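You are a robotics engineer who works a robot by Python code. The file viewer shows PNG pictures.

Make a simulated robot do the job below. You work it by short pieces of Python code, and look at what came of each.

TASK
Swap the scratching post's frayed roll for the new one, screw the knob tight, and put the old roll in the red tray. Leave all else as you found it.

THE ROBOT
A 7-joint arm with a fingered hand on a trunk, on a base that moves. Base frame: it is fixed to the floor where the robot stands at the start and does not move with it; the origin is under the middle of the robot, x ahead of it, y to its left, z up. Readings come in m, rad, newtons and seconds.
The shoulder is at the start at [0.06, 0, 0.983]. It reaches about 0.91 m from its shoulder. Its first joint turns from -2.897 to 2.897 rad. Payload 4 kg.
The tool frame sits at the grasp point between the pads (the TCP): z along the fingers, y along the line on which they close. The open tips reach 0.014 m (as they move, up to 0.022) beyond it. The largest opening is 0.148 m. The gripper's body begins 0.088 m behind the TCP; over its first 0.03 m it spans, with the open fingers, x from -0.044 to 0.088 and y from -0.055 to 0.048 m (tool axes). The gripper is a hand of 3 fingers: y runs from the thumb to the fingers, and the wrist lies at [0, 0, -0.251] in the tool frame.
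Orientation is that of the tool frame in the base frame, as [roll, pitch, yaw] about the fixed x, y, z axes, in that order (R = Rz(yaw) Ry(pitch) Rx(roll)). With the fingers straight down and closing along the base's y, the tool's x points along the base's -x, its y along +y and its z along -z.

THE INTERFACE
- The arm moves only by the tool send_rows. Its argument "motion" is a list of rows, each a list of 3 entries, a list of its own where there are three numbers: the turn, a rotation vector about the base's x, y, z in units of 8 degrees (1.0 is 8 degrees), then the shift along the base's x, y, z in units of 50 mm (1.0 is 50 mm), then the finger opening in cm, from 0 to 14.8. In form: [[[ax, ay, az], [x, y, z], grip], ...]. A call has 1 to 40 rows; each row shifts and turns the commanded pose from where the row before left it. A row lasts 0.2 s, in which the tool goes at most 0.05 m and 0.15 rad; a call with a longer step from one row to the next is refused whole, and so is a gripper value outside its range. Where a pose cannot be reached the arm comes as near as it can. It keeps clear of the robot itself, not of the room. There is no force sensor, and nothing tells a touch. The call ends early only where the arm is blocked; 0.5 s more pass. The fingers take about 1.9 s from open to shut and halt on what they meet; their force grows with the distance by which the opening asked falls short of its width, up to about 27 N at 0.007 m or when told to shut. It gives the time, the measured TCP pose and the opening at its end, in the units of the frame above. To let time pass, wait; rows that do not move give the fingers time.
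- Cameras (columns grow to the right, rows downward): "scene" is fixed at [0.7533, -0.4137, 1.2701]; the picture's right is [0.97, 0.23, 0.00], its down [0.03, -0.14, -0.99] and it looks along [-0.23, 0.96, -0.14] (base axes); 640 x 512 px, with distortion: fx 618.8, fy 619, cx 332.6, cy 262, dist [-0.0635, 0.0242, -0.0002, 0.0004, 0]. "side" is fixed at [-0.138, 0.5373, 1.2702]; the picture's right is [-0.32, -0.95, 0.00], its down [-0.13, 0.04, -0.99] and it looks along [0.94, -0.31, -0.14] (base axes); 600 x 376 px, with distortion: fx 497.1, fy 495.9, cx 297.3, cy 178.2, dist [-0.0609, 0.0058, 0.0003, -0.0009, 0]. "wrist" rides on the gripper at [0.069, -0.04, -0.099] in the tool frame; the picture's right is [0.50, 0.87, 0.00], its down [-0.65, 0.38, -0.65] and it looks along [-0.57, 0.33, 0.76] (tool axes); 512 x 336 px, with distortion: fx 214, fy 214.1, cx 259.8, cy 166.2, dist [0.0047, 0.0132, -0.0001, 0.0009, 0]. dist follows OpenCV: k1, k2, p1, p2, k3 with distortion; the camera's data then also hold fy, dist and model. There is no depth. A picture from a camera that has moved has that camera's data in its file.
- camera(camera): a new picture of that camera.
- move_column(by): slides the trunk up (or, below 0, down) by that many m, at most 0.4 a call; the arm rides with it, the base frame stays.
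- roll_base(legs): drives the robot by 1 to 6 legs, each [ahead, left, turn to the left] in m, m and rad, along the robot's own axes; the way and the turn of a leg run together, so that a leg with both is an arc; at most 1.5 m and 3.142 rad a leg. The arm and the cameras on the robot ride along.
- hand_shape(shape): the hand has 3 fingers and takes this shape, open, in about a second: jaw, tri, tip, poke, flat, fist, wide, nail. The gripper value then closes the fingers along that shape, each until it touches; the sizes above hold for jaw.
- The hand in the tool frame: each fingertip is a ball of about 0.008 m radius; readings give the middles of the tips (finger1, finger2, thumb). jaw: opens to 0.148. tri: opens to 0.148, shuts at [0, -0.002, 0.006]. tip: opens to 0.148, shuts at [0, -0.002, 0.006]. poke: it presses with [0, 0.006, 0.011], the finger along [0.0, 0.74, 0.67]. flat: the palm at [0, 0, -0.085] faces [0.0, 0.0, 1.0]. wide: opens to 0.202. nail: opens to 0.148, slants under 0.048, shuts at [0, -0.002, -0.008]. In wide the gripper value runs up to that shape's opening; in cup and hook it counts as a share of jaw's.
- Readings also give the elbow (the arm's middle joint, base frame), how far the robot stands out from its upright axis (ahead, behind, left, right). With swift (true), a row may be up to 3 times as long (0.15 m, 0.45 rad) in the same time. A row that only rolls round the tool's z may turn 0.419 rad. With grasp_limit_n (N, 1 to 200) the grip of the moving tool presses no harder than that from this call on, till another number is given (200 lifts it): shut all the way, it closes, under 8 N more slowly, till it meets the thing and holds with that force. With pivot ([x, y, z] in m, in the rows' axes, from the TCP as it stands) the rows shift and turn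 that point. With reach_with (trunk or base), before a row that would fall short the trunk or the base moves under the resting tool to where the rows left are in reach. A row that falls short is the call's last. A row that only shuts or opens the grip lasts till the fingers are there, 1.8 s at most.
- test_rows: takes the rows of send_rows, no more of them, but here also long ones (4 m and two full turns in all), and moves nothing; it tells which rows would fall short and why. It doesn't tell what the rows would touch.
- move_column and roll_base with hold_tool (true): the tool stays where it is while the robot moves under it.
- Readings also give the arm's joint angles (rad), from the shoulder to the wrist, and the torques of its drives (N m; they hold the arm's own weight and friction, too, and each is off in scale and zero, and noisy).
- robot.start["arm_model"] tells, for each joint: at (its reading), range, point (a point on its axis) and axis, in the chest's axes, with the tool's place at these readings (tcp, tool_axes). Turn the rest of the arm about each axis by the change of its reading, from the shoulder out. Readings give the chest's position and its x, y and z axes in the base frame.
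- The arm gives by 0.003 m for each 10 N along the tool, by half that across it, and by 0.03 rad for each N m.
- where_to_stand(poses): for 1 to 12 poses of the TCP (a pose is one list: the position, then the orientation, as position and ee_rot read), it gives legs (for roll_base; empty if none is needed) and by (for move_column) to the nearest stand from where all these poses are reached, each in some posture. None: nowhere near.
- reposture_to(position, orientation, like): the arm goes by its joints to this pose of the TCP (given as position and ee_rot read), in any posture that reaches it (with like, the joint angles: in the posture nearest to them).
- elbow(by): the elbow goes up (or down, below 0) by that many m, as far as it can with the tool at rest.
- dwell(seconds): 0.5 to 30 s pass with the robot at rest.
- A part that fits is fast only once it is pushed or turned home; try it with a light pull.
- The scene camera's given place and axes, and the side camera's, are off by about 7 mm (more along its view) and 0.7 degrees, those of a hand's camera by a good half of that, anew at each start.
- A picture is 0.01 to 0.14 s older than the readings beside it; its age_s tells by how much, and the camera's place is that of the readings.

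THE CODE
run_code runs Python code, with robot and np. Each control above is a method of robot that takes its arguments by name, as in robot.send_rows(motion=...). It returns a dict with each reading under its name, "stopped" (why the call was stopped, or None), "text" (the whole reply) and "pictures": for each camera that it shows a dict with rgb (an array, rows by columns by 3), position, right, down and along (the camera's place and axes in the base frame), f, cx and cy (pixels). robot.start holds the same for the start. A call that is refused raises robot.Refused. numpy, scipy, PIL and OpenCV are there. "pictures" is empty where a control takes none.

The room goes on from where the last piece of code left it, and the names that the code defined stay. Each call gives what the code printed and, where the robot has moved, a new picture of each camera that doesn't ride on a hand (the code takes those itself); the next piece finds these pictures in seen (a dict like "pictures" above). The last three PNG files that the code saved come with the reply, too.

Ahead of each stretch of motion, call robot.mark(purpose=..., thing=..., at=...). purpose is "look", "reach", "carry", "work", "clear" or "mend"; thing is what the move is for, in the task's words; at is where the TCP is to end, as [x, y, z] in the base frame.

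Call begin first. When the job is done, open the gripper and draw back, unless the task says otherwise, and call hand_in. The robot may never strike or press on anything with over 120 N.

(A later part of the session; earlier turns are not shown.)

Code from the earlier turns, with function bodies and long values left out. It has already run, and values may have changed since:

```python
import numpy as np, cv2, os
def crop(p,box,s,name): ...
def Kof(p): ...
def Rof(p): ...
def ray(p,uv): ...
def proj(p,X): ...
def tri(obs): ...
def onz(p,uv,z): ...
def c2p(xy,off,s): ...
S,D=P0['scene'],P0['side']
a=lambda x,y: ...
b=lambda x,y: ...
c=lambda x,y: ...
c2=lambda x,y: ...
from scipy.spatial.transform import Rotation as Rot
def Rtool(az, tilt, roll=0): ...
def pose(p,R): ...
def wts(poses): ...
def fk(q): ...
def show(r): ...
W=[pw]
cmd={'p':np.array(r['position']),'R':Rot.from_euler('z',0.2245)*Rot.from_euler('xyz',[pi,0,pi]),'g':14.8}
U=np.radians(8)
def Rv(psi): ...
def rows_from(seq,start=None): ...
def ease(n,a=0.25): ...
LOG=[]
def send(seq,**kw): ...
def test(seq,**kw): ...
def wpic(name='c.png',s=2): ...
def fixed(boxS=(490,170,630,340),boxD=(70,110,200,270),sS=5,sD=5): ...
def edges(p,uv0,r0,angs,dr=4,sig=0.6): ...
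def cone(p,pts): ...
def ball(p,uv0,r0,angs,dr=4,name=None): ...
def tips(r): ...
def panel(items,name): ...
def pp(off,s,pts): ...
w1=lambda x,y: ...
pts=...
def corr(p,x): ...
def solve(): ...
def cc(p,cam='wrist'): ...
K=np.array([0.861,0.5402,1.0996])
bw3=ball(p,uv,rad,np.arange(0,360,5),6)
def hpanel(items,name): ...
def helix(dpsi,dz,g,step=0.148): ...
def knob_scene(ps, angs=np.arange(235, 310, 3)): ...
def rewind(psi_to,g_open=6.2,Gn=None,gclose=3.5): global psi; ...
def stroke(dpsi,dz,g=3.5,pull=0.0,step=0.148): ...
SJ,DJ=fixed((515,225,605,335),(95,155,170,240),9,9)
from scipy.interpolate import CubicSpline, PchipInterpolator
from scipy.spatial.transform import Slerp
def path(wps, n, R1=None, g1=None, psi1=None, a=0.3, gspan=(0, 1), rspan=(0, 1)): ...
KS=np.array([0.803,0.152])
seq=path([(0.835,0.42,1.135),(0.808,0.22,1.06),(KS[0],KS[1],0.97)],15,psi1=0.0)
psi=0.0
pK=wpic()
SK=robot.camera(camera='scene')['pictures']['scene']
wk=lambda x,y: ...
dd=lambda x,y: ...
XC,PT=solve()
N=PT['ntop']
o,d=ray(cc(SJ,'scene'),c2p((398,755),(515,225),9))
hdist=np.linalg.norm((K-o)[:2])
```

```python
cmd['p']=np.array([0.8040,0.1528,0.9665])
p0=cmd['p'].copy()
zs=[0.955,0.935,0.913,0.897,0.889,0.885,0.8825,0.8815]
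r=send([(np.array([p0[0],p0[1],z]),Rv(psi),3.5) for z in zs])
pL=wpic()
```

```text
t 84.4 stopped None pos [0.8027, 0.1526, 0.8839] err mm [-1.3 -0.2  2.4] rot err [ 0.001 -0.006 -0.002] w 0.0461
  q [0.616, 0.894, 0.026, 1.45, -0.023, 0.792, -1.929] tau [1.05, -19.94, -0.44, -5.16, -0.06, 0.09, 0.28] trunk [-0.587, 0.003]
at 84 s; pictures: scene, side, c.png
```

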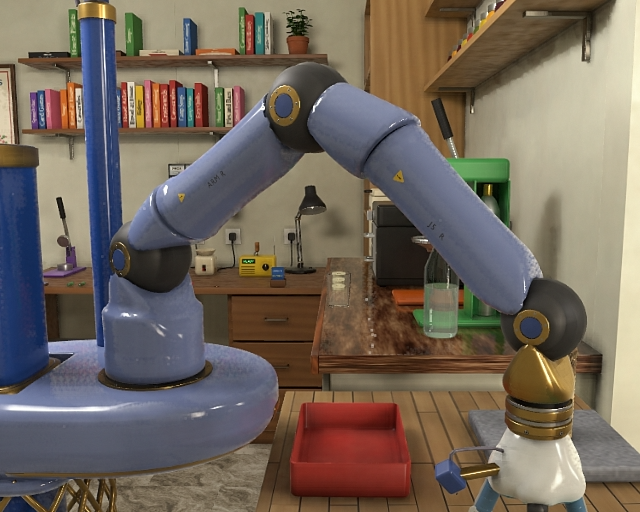

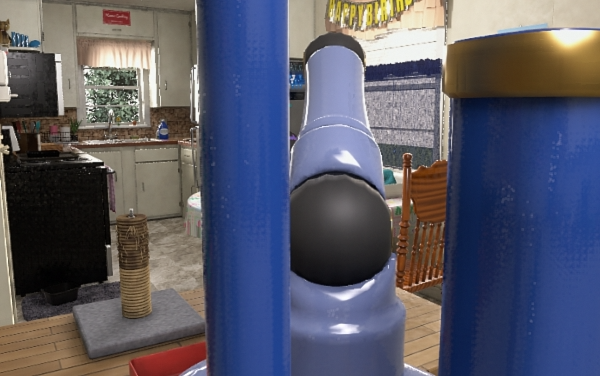

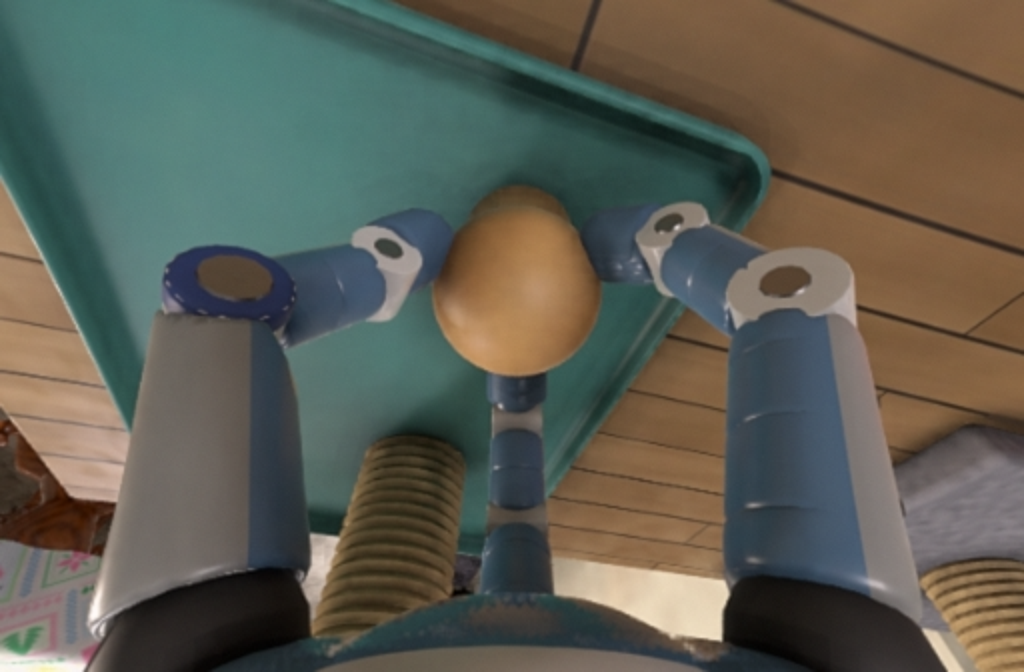

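```python
crop(pL,(165,195,245,275),9,'c.png')
o,d=ray(cc(pL),c(421,434)); hdist=np.linalg.norm((N-o)[:2])-0.028; print((o+d*hdist/np.linalg.norm(d[:2])).round(4))
print(tri([(cc(pL),c(764,163)),(cc(pK),c(683,88))]))
# plank joints on the table seen in both pictures
print(tri([(cc(pL),c(881,391)),(cc(pK),c(904,181))]))
print(tri([(cc(pL),c(1024,283)),(cc(pK),c(904,181))]))
```

```text
[0.9311 0.1649 0.8474]
(array([0.7395, 0.1953, 0.8634]), [0.0009, 0.0009])
(array([0.7409, 0.2155, 0.9429]), [0.0224, 0.0224])
(array([0.7188, 0.337 , 0.8409]), [0.0049, 0.0049])
at 84 s; pictures: c.png
```

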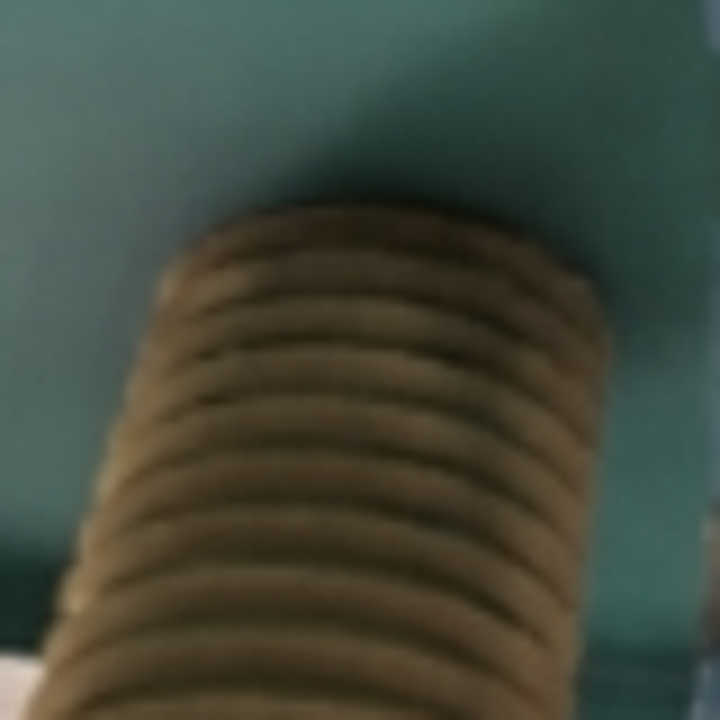

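```python
p0=cmd['p'].copy()+[0,0,-0.0012]
robot.mark(purpose='clear',thing='knob',at=[p0[0],p0[1],0.94])
r=send([(p0,Rv(psi),3.5),(p0,Rv(psi),5.2),(p0,Rv(psi),7.0),(p0+[0,0,0.008],Rv(psi),7.6),(p0+[0,0,0.03],Rv(psi),8.0),(p0+[0,0,0.055],Rv(psi),8.0)])
pM=wpic('b.png')
cmd['p']=np.array(r['position'])
PX=np.array([0.8606,0.5403])
robot.mark(purpose='reach',thing='frayed roll',at=[PX[0],PX[1],1.026])
seq=path([(0.806,0.19,1.02),(0.83,0.36,1.11),(0.855,0.50,1.125),(PX[0],PX[1],1.11)],15,psi1=0.45,g1=8.2)
r=send(seq); psi=0.45
pN=wpic()
```

```text
t 86.8 stopped None pos [0.7999, 0.1514, 0.9381] err mm [-4.1 -1.4  2.8] rot err [ 0.001 -0.006 -0.002] w 0.0798
  q [0.623, 0.792, 0.033, 1.45, -0.026, 0.894, -1.929] tau [1.01, -19.41, 0.15, -6.41, -0.01, 0.19, 0.25] trunk [-0.587, 0.003]
max step 0.04789425977256996 0.03000000000000007
t 90.2 stopped None pos [0.8643, 0.5417, 1.1094] err mm [ 3.7  1.4 -0.6] rot err [ 0.003  0.002 -0.001] w 0.0811
  q [-0.019, 0.836, 0.188, 0.824, -0.136, 1.492, -1.635] tau [0.97, -21.46, 0.71, -7.12, 0.05, 0.04, 0.3] trunk [-0.587, 0.003]
at 90 s; pictures: scene, side, b.png, c.png
```

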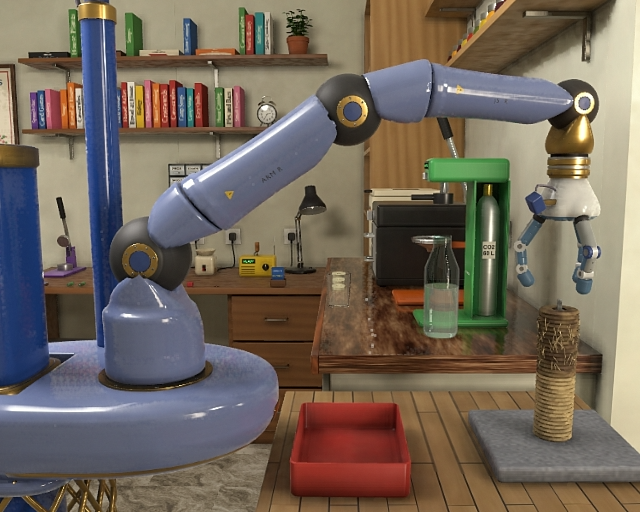

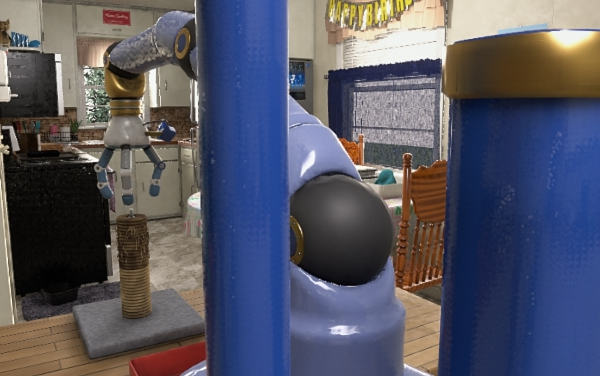

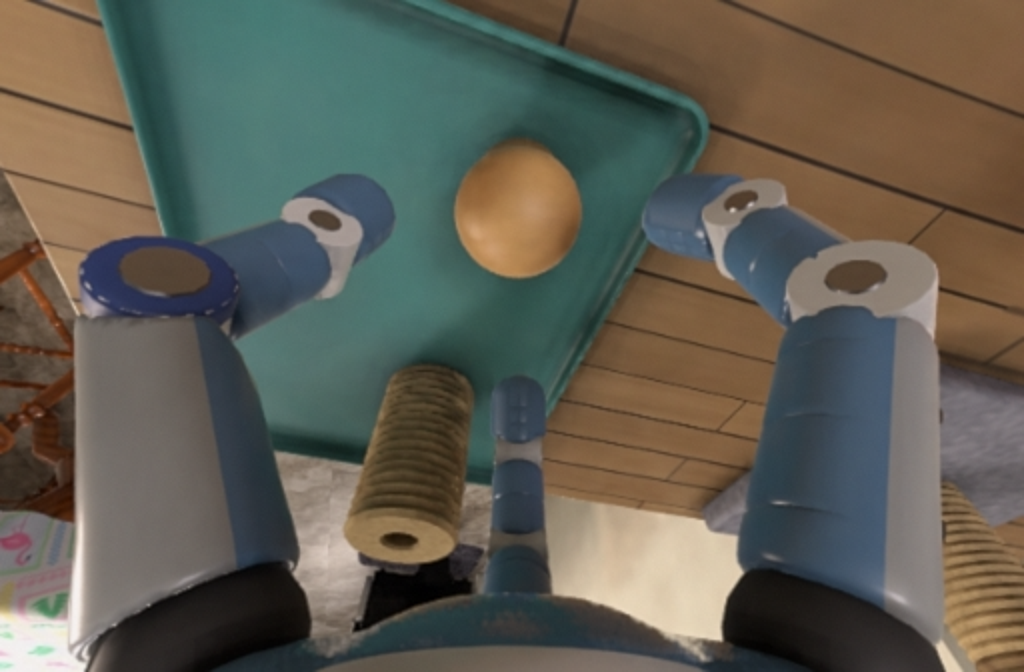

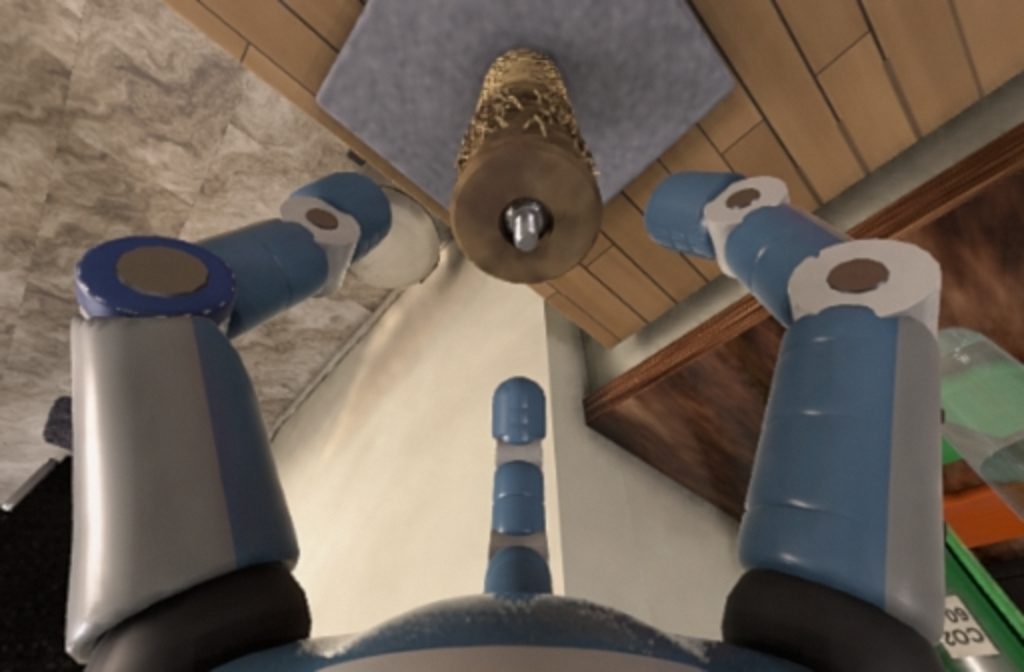

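```python
crop(pN,(215,55,315,155),9,'c.png')
bk=ball(pM,c(518,207),32,np.arange(0,360,5),5); print(bk)
o,d=ray(cc(pM),bk[0]); KP=o+d*0.0247/np.sin(bk[1]); print('parked knob',KP)
print(proj(cc(pN),[[0.8606,0.5403,1.079],[0.8606,0.5403,1.0645]]))
crop(pM,(165,235,245,295),10,'b.png')
```

```text
((np.float64(258.6015308484366), np.float64(106.82091102814894)), np.float64(0.14182828721505236), 0.1260419219210353, 67)
parked knob [0.80054105 0.15034174 0.88226764]
[[262.6625178  120.69223689]
 [262.42224384 111.09299625]]
at 90 s; pictures: c.png, b.png
```

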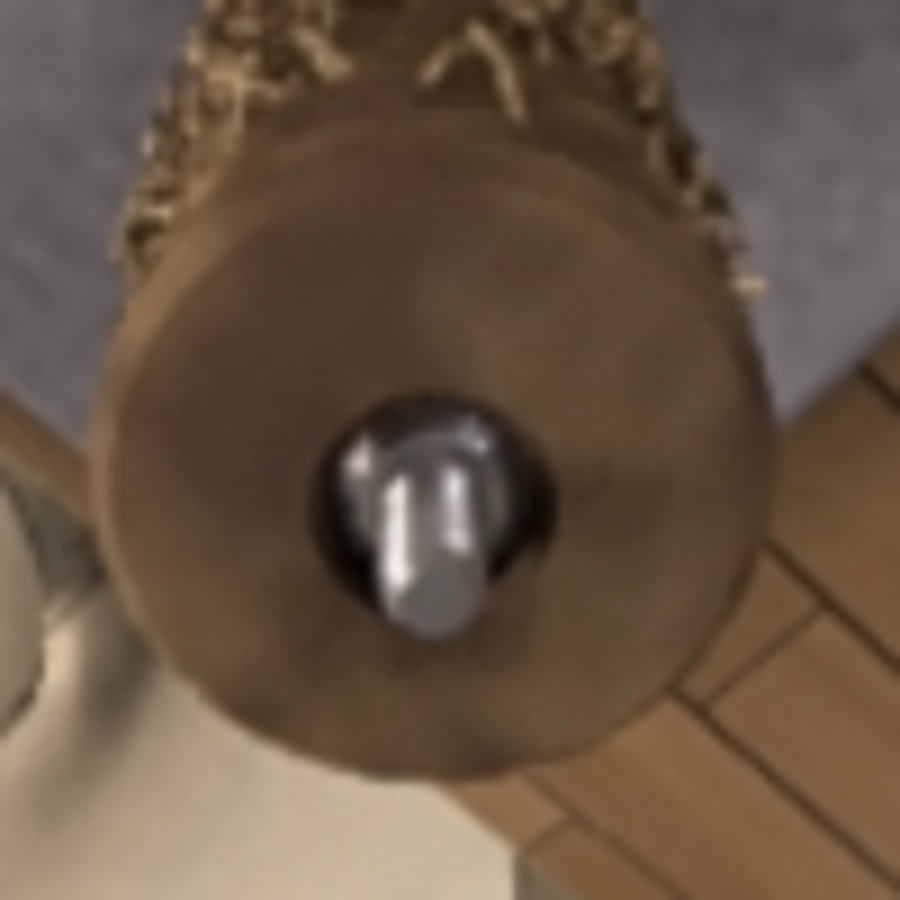

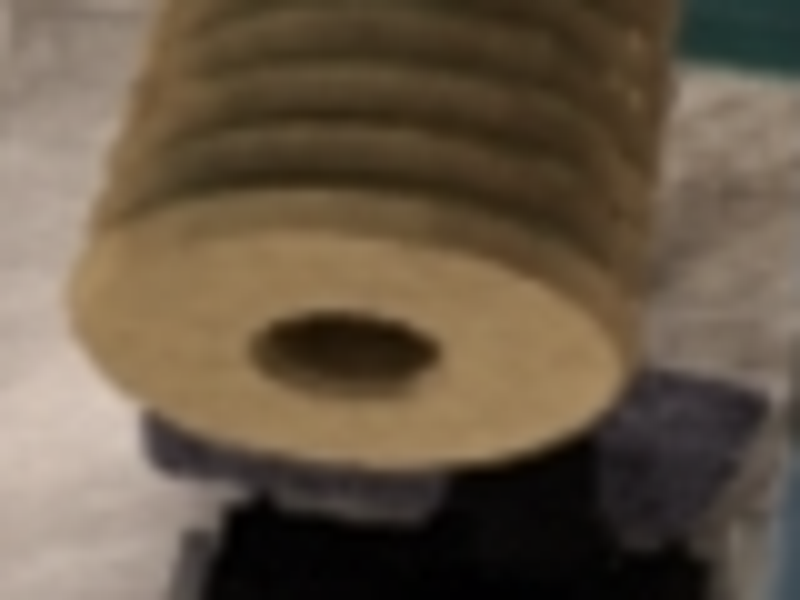

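```python
cmd['p']=np.array(r['position'])
tgt=np.array([PX[0],PX[1],1.027])
seq=path([(PX[0]+0.001,PX[1],1.07),tgt],6,g1=7.4)
r=send(seq)
e=np.array(r['position'])-tgt; print(e)
pO=wpic()
```

```text
max step 0.019538287527462957 0.0
t 91.7 stopped None pos [0.8601, 0.5407, 1.024] err mm [-0.5  0.4 -3. ] rot err [ 0.005  0.003 -0.001] w 0.0748
  q [-0.005, 0.855, 0.187, 1.051, -0.145, 1.246, -1.62] tau [1.23, -21.38, 0.71, -6.25, -0.02, 0.04, 0.28] trunk [-0.587, 0.003]
[-0.0005  0.0004 -0.003 ]
at 92 s; pictures: scene, side, c.png
```

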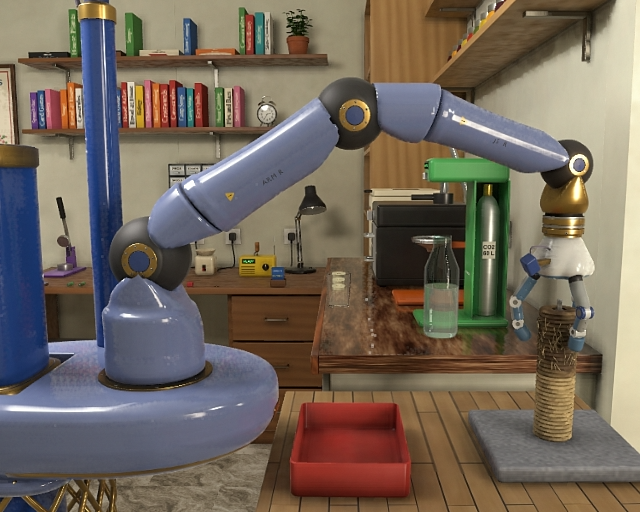

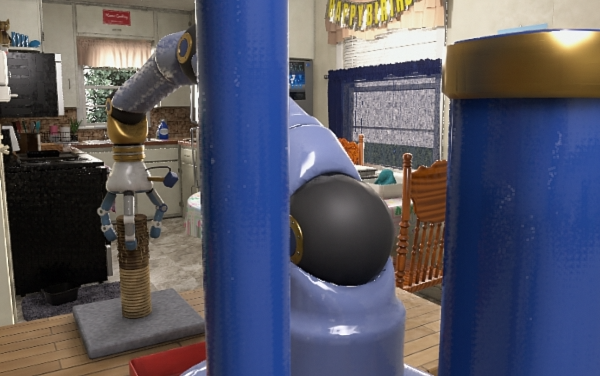

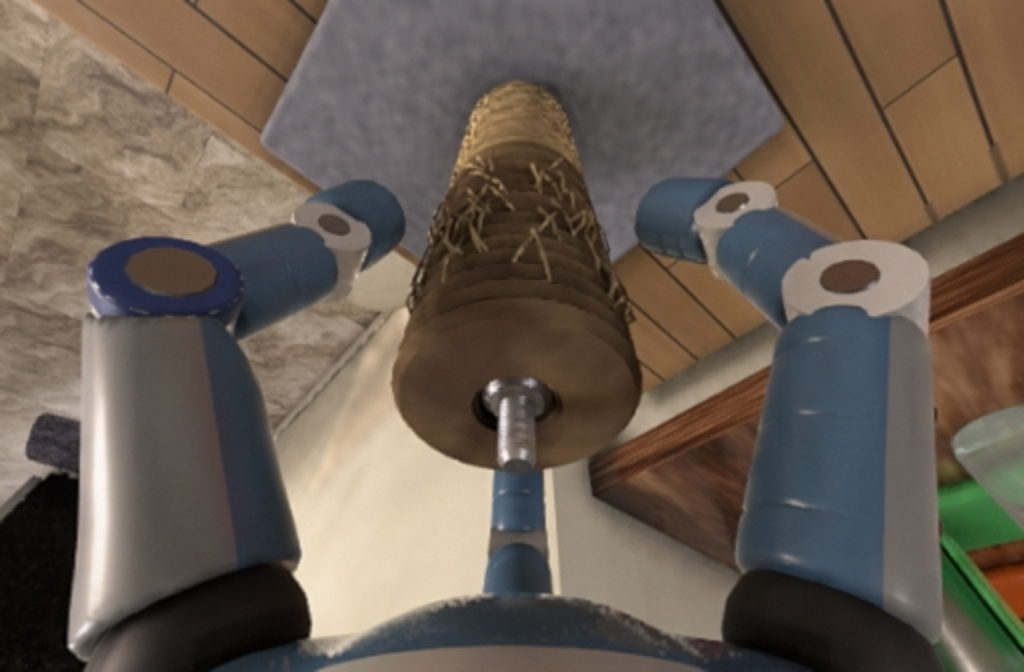

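```python
p0=cmd['p'].copy()
r=send([(p0,Rv(psi),4.2),(p0,Rv(psi),4.2)]); print(r['fingertips']); zg_old=r['position'][2]
robot.mark(purpose='carry',thing='frayed roll',at=[PX[0],PX[1],1.156])
seq=[(p0+[0,0,0.131*s],Rv(psi),4.2) for s in ease(12,0.25)]
print(robot.test_rows(motion=rows_from(seq))['text'])
r=send(seq)
pP=wpic(); SP,DP=fixed((505,200,615,390),(90,140,175,290),5.5,6.5)
```

```text
t 92.9 stopped None pos [0.8601, 0.5409, 1.0241] err mm [-0.5  0.6 -2.9] rot err [ 0.005  0.002 -0.001] w 0.0524
  q [-0.005, 0.855, 0.187, 1.052, -0.143, 1.246, -1.62] tau [1.12, -21.48, 0.61, -7.29, 0.0, 0.12, 0.23] trunk [-0.587, 0.003]
[[0.0276, 0.0155, 0.0051], [-0.0302, 0.0177, 0.0048], [-0.0002, -0.0317, 0.0051]]
every row is in reach
fingertips at the last pose, as now bent (base frame): [[0.828, 0.542, 1.153], [0.879, 0.568, 1.153], [0.874, 0.511, 1.153]]
t 95.6 stopped None pos [0.8607, 0.5405, 1.1586] err mm [0.1 0.2 0.6] rot err [ 0.004  0.001 -0.001] w 0.0525
  q [-0.03, 0.841, 0.197, 0.667, -0.143, 1.641, -1.642] tau [0.86, -20.75, 0.56, -7.07, -0.03, 0.14, 0.2] trunk [-0.587, 0.003]
at 96 s; pictures: scene, side, c.png, a.png, b.png
```

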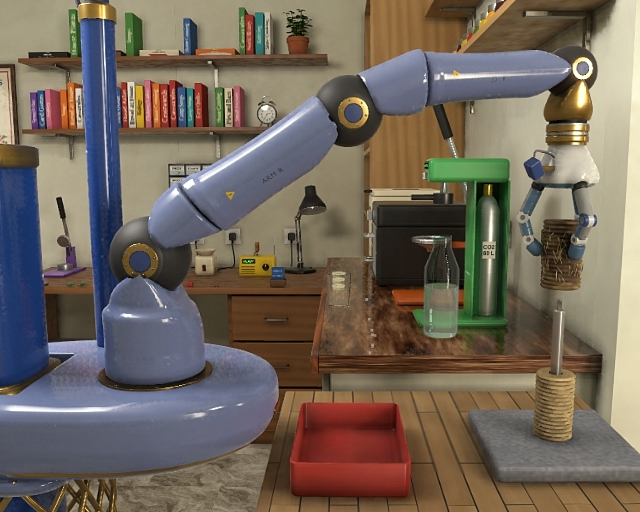

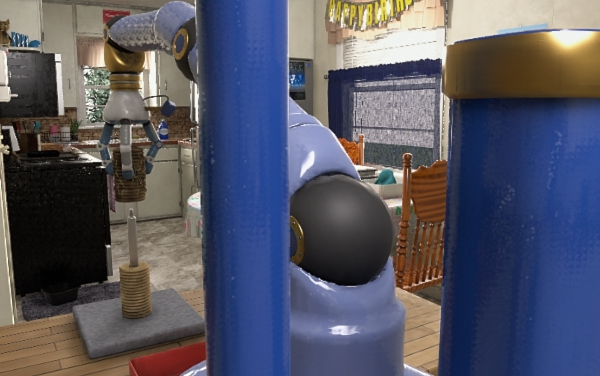

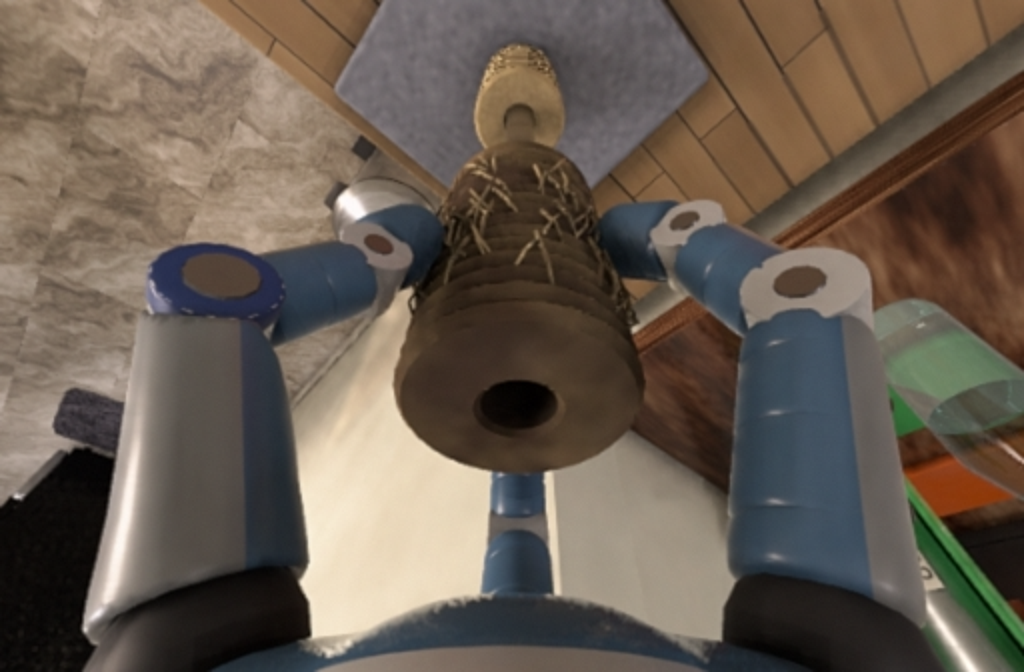

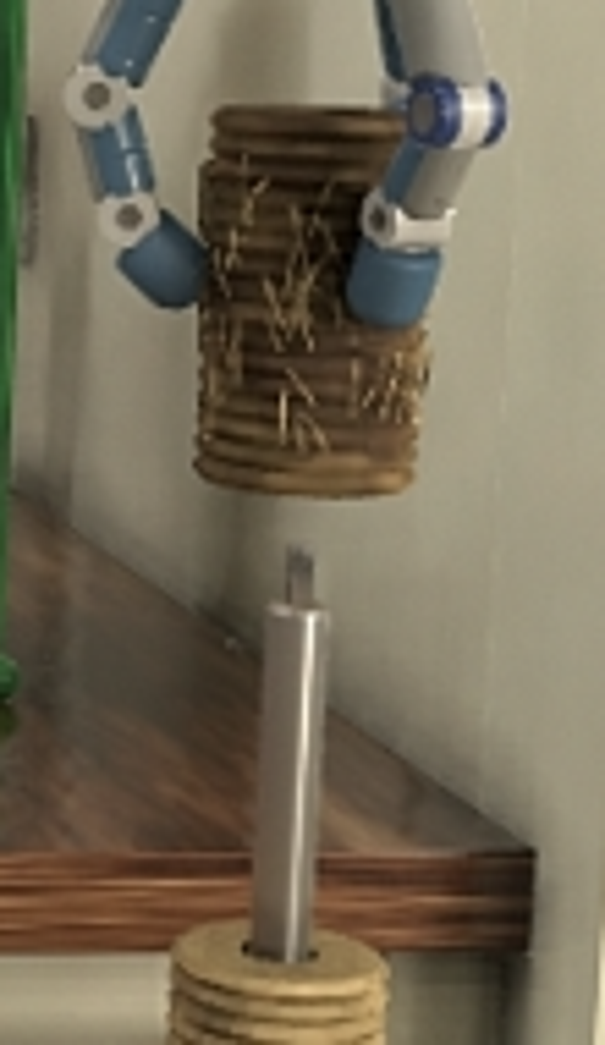

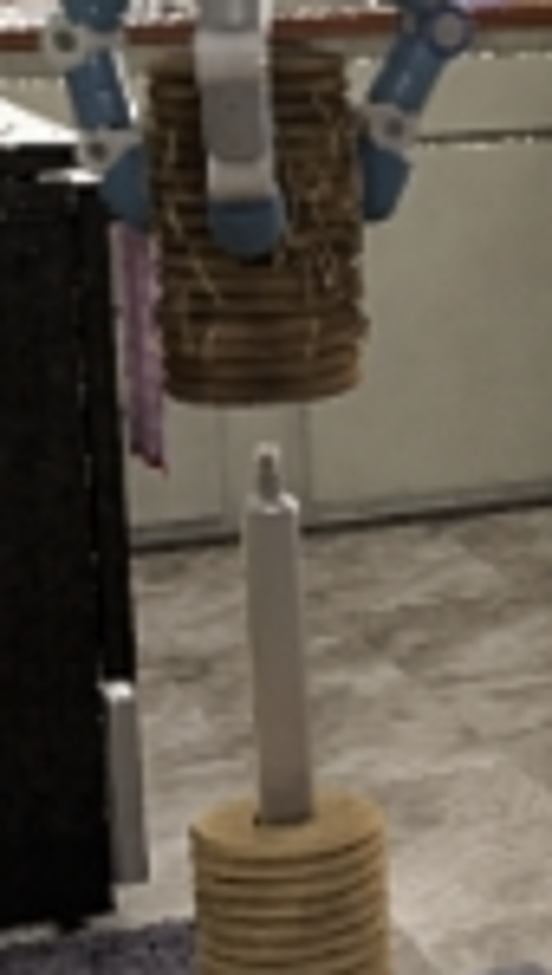

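```python
RT=np.array([0.575,0.447])
robot.mark(purpose='carry',thing='frayed roll',at=[RT[0],RT[1],0.905])
seq=path([(0.77,0.512,1.15),(0.63,0.465,1.07),(RT[0]+0.003,RT[1],0.985),(RT[0],RT[1],0.918)],16,psi1=0.9,rspan=(0,0.8))
t=robot.test_rows(motion=rows_from(seq))['text']; print(t)
if t.startswith('every row'):
    r=send(seq); psi=0.9
    pQ=wpic(); SQ=robot.camera(camera='scene')['pictures']['scene']; crop(SQ,(270,330,430,512),5,'a.png')
```

```text
max step 0.04114962745053517 0.035156250000000104
every row is in reach
fingertips at the last pose, as now bent (base frame): [[0.544, 0.435, 0.913], [0.579, 0.48, 0.913], [0.599, 0.427, 0.913]]
t 99.2 stopped None pos [0.5724, 0.4472, 0.9178] err mm [-2.6  0.2 -0.2] rot err [ 0.003 -0.002 -0.004] w 0.0525
  q [0.096, 0.339, 0.225, 2.449, -0.204, 0.367, -1.936] tau [0.67, -11.48, 0.29, -4.17, -0.03, 0.01, 0.27] trunk [-0.587, 0.003]
at 99 s; pictures: scene, side, c.png, a.png
```

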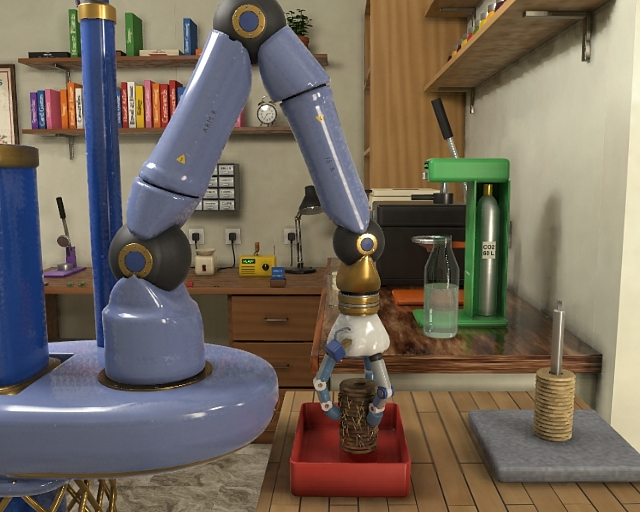

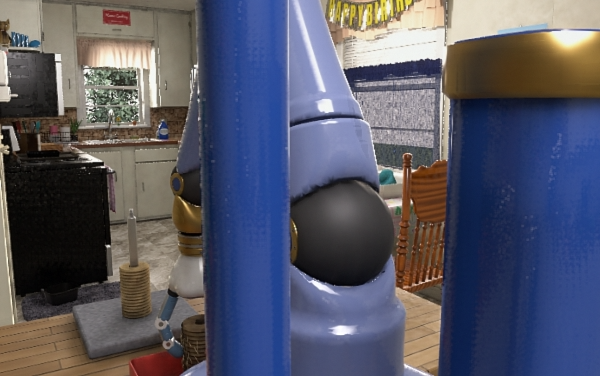

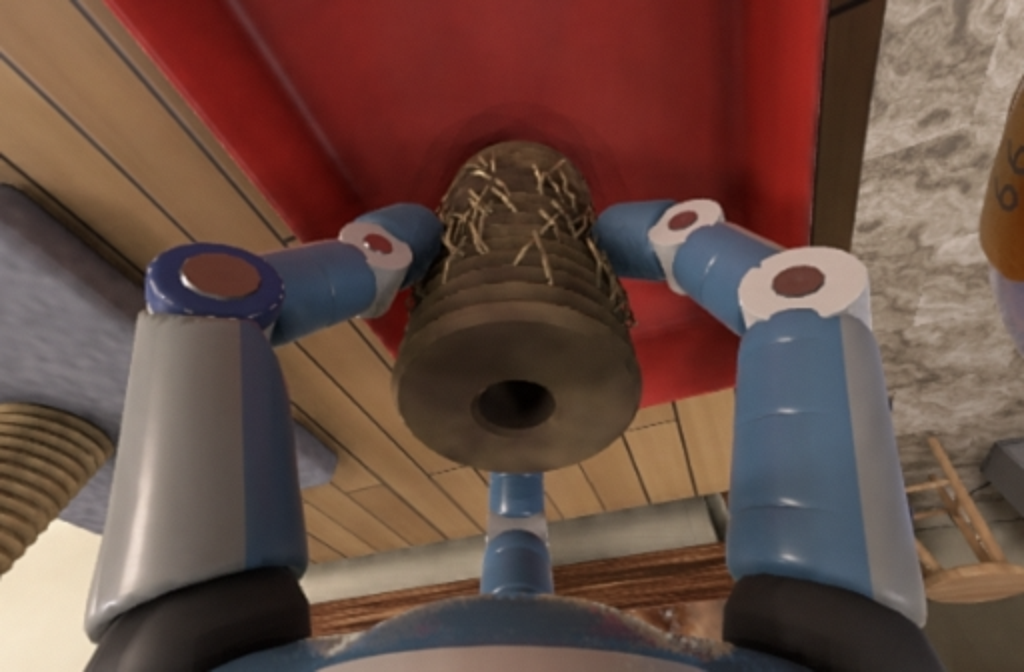

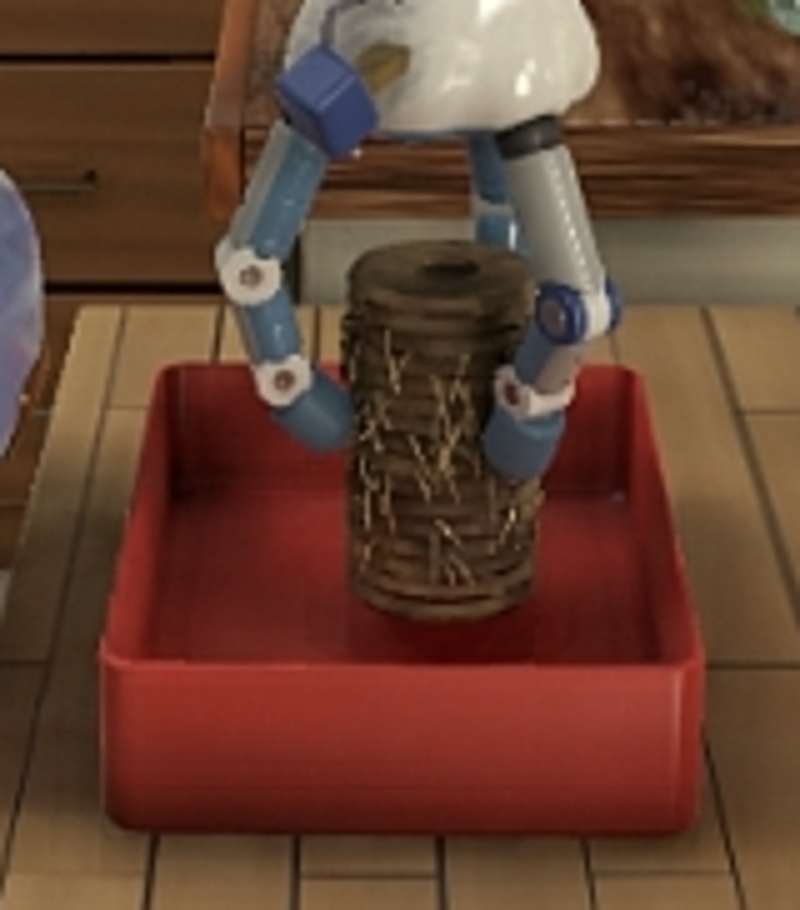

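```python
p0=cmd['p'].copy()
r=send([(np.array([p0[0],p0[1],z]),Rv(psi),4.2) for z in (0.912,0.907,0.904,0.9025)])
SQ2=robot.camera(camera='scene')['pictures']['scene']; crop(SQ2,(270,330,430,512),5,'a.png')
# plan the new roll's grasp
pts['ntop'].append(('wrist',pM,c2p((345,355),(165,235),10),.5))
pts['stud']+= [('wrist',pN,c2p((435,597),(215,55),9),.5)]
XC,PT=solve(); N=PT['ntop']
```

```text
t 100.2 stopped None pos [0.5742, 0.4464, 0.9043] err mm [-0.8 -0.6  1.8] rot err [ 0.004 -0.003 -0.004] w 0.0525
  q [0.077, 0.384, 0.199, 2.449, -0.232, 0.321, -1.915] tau [1.78, -9.87, -0.18, -2.6, -0.09, 0.21, 0.18] trunk [-0.587, 0.003]
rms 0.5548435114643634 max 1.7716077119420106
[[-0.0019  0.0067  0.0002 -0.0021  0.0157  0.0015]
 [-0.0004  0.0002  0.0054  0.0006 -0.0062 -0.0049]
 [ 0.0006  0.0048  0.0006 -0.0013  0.0002  0.0029]] [ 0.0022 -0.0003]
knob [0.8602 0.54   1.0996] [0.4 0.4 2.3]
bFL [0.732  0.6219 0.8617] [1.3 1.4 2.7]
bFR [0.7789 0.4116 0.8627] [1.3 1.3 2.9]
bBR [0.9911 0.4585 0.8616] [6.4 2.  4.7]
bBL [0.9421 0.6686 0.8636] [1.8 1.9 2.8]
ntop [0.9588 0.1717 0.9448] [1.7 0.7 2.5]
rBL [0.616  0.5531 0.8891] [1.4 1.2 2.5]
rBR [0.6626 0.3473 0.8886] [1.4 1.4 2.5]
stud [0.8608 0.5406 1.0792] [0.5 0.6 2.3]
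gFL [0.7387 0.1991 0.8557] [0.9 1.2 2.9]
at 100 s; pictures: scene, side, a.png
```

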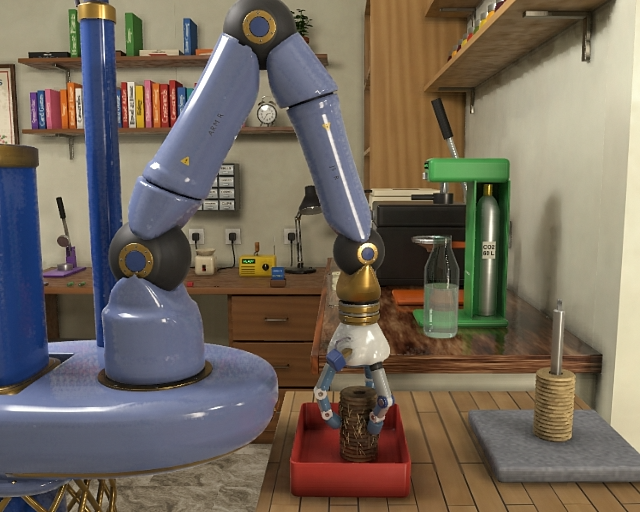

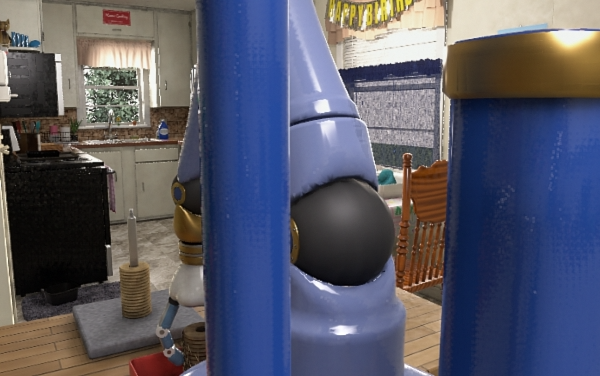

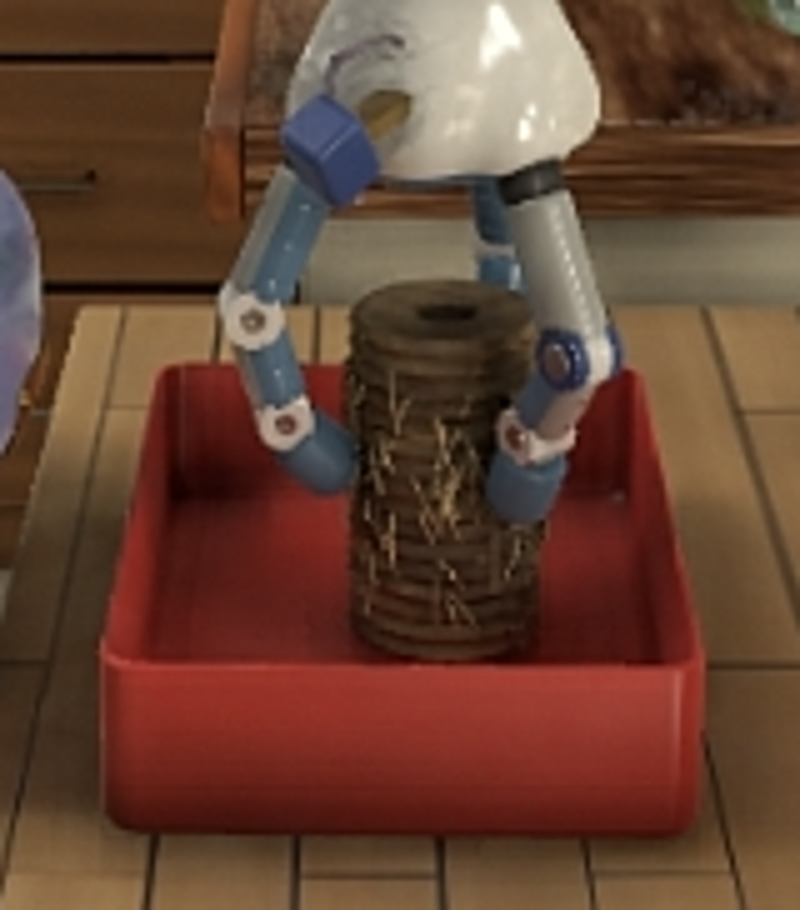

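```python
p0=cmd['p'].copy()
azN=-0.265; dN=np.array([np.cos(azN),np.sin(azN),0]); tl=np.radians(12)
RN=Rot.from_rotvec(np.cross([0,0,-1],dN)*tl)*Rv(azN-0.524); zt_=RN.apply([0,0,1]); print(zt_)
GN=np.array([N[0],N[1],0.900])-0.005*zt_
robot.mark(purpose='clear',thing='frayed roll',at=[p0[0],p0[1],0.975])
r=send([(p0,Rv(psi),6.0),(p0,Rv(psi),7.8),(p0+[0,0,0.008],Rv(psi),8.2),(p0+[0,0,0.035],Rv(psi),8.4),(p0+[0,0,0.072],Rv(psi),8.4)])
robot.mark(purpose='reach',thing='new roll',at=[float(x) for x in GN])
seq=path([(0.62,0.42,1.01),(0.80,0.28,1.03),(0.93,0.185,1.005),GN+[0,0,0.075]],17,R1=RN,g1=8.8,rspan=(0,0.9))
t=robot.test_rows(motion=rows_from(seq+[(GN,RN,8.8)]))['text']; print(t)
if t.startswith('every row'):
    r=send(seq)
    pR=wpic(); print(proj(cc(pR),N)*2)
```

```text
[ 0.20065401 -0.054454   -0.9781476 ]
t 102.5 stopped None pos [0.5737, 0.4462, 0.9738] err mm [-1.3 -0.8 -0.7] rot err [ 0.001 -0.002 -0.003] w 0.0834
  q [0.19, 0.162, 0.314, 2.421, -0.093, 0.565, -2.044] tau [0.73, -9.26, -0.16, -4.84, -0.05, 0.16, 0.18] trunk [-0.587, 0.003]
max step 0.04317246558507541 0.11102687347445316
every row is in reach
fingertips at the last pose, as now bent (base frame): [[0.946, 0.219, 0.894], [1.004, 0.158, 0.909], [0.923, 0.136, 0.894]]
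t 106.3 stopped None pos [0.9565, 0.1725, 0.9809] err mm [-1.3  0.6  1. ] rot err [-0.     0.004 -0.005] w 0.0877
  q [0.429, 1.068, -0.154, 0.794, 0.15, 1.082, -1.101] tau [1.12, -23.41, -0.7, -7.12, -0.01, -0.14, 0.19] trunk [-0.587, 0.003]
[[522.12830703 227.97178811]]
at 106 s; pictures: scene, side, c.png
```

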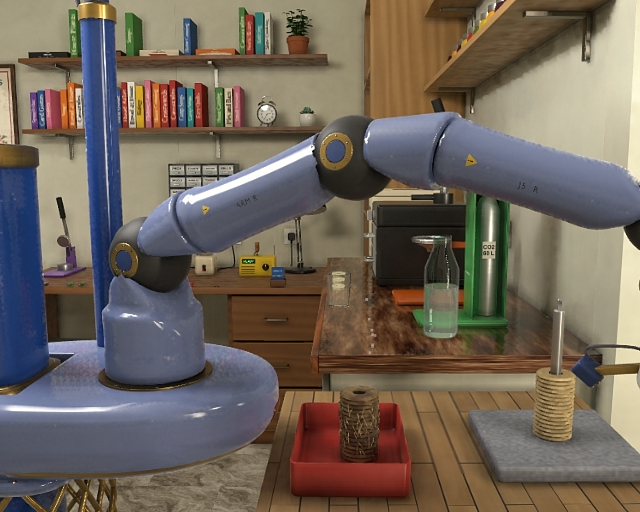

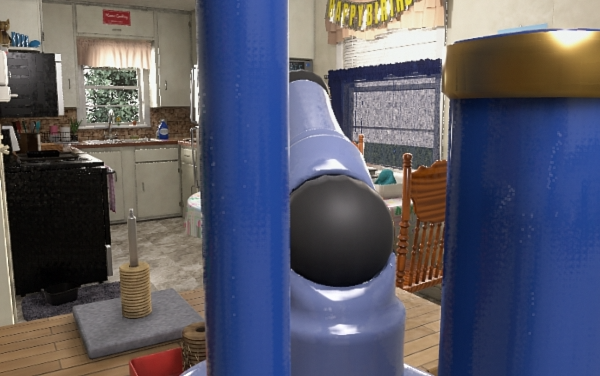

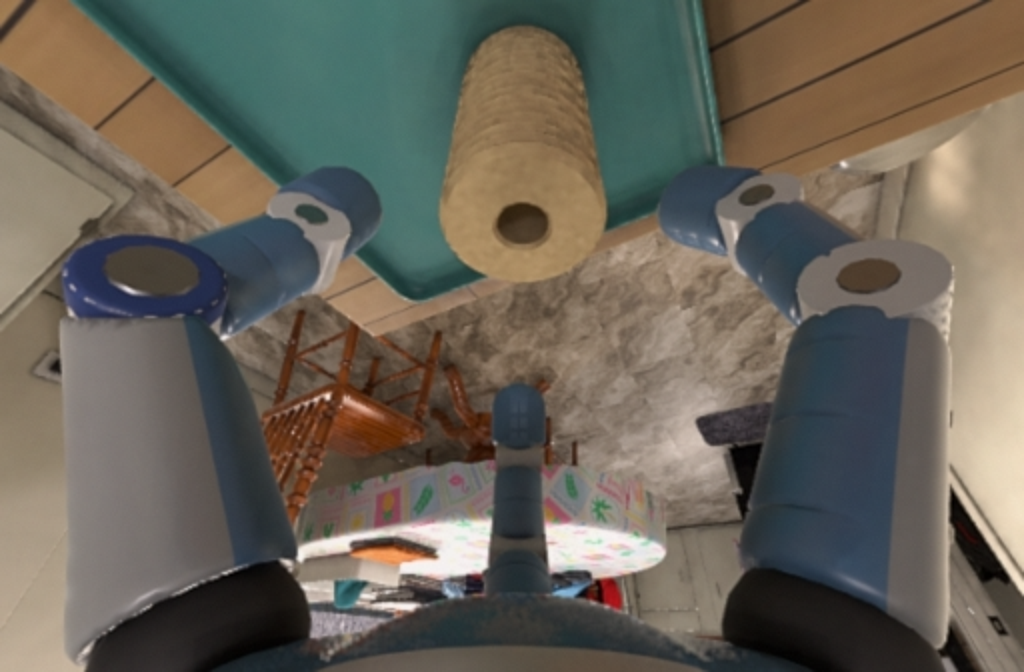

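```python
N2=onz(cc(pR),c(522.5,225),0.9455); print(N2)
GN=np.array([N2[0],N2[1],0.900])-0.005*zt_
cmd['p']=cmd['p']+0.7*(np.array(r['position'])-cmd['p'])
seq=path([GN+[0,0,0.04],GN],6,g1=7.2,gspan=(0.4,1))
r=send(seq)
pS=wpic()
print(proj(cc(pS),[N2[0],N2[1],0.9455])*2, tips(r).mean(0))
```

```text
[0.9567 0.1722 0.9455]
max step 0.017932885860329595 0.0
t 107.9 stopped None pos [0.9557, 0.1722, 0.9048] err mm [ 0.  -0.3 -0.1] rot err [ 0.     0.001 -0.002] w 0.0716
  q [0.433, 1.159, -0.138, 0.852, 0.152, 0.93, -1.108] tau [0.79, -23.55, -1.2, -6.49, -0.01, -0.19, 0.22] trunk [-0.587, 0.003]
[[519.55825335 429.38994481]] [0.95706939 0.17162374 0.8991491 ]
at 108 s; pictures: scene, side, c.png
```

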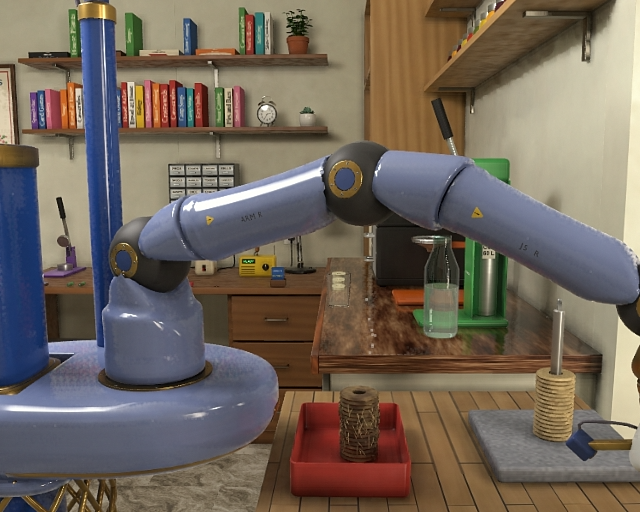

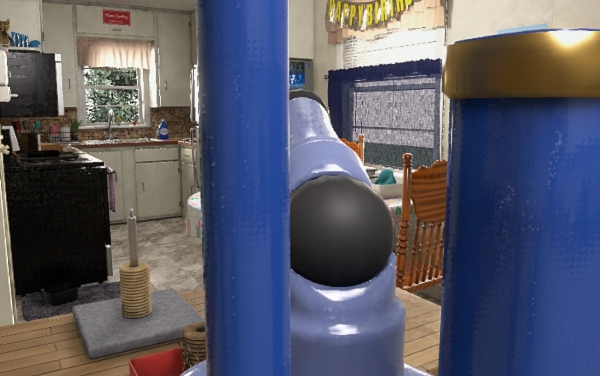

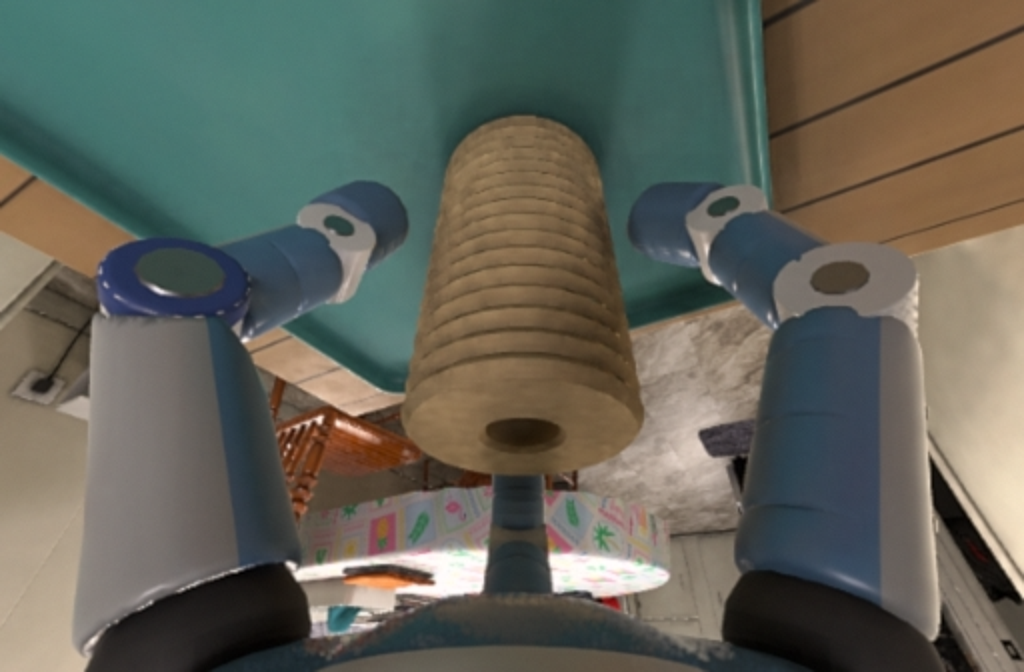

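```python
p0=cmd['p'].copy()+[0.0002,0.0008,0]
r=send([(p0,RN,6.2),(p0,RN,4.2),(p0,RN,4.2)]); print(r['fingertips']); rg=dict(r)
pT=wpic('b.png')
off=np.array(r['position'])-np.array([N2[0],N2[1]+0.0006,0.8455])   # TCP minus the roll's foot centre
print('off',off)
ABOVE=np.array([PX[0],PX[1],1.094])+off
robot.mark(purpose='carry',thing='new roll',at=[float(x) for x in np.array([PX[0],PX[1],0.9645])+off])
seq=path([p0+[-0.002,0.002,0.04],(0.925,0.25,1.06),(0.885,0.40,1.15),(0.865,0.50,1.16),ABOVE],18,a=0.3)
t=robot.test_rows(motion=rows_from(seq))['text']; print(t)
if t.startswith('every row') and 0.045<r['width']<0.06:
    r=send(seq)
    pU=wpic(); SU=robot.camera(camera='scene')['pictures']['scene']; DU=robot.camera(camera='side')['pictures']['side']
    hpanel([(SU,(520,205,605,390),5.5),(DU,(100,140,165,285),7)],'a.png')
```

```text
t 109.3 stopped None pos [0.9557, 0.1721, 0.9045] err mm [-0.2 -1.2 -0.4] rot err [ 0.     0.001 -0.002] w 0.0544
  q [0.433, 1.161, -0.138, 0.85, 0.152, 0.93, -1.108] tau [1.1, -22.91, -0.85, -6.74, 0.05, -0.08, 0.21] trunk [-0.587, 0.003]
[[0.0276, 0.0168, 0.0056], [-0.029, 0.017, 0.0047], [-0.0003, -0.0335, 0.0049]]
off [-0.001  -0.0007  0.059 ]
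max step 0.04255662488649061 0.0
every row is in reach
fingertips at the last pose, as now bent (base frame): [[0.854, 0.57, 1.144], [0.893, 0.53, 1.155], [0.838, 0.515, 1.144]]
t 113.4 stopped None pos [0.8606, 0.5382, 1.152] err mm [ 1.  -1.4 -1. ] rot err [-0.001  0.002 -0.002] w 0.0544
  q [-0.251, 0.63, -0.183, 1.077, -0.01, 1.271, -0.44] tau [0.68, -19.44, -0.78, -7.63, -0.1, -0.08, 0.24] trunk [-0.587, 0.003]
at 113 s; pictures: scene, side, b.png, c.png, a.png
```

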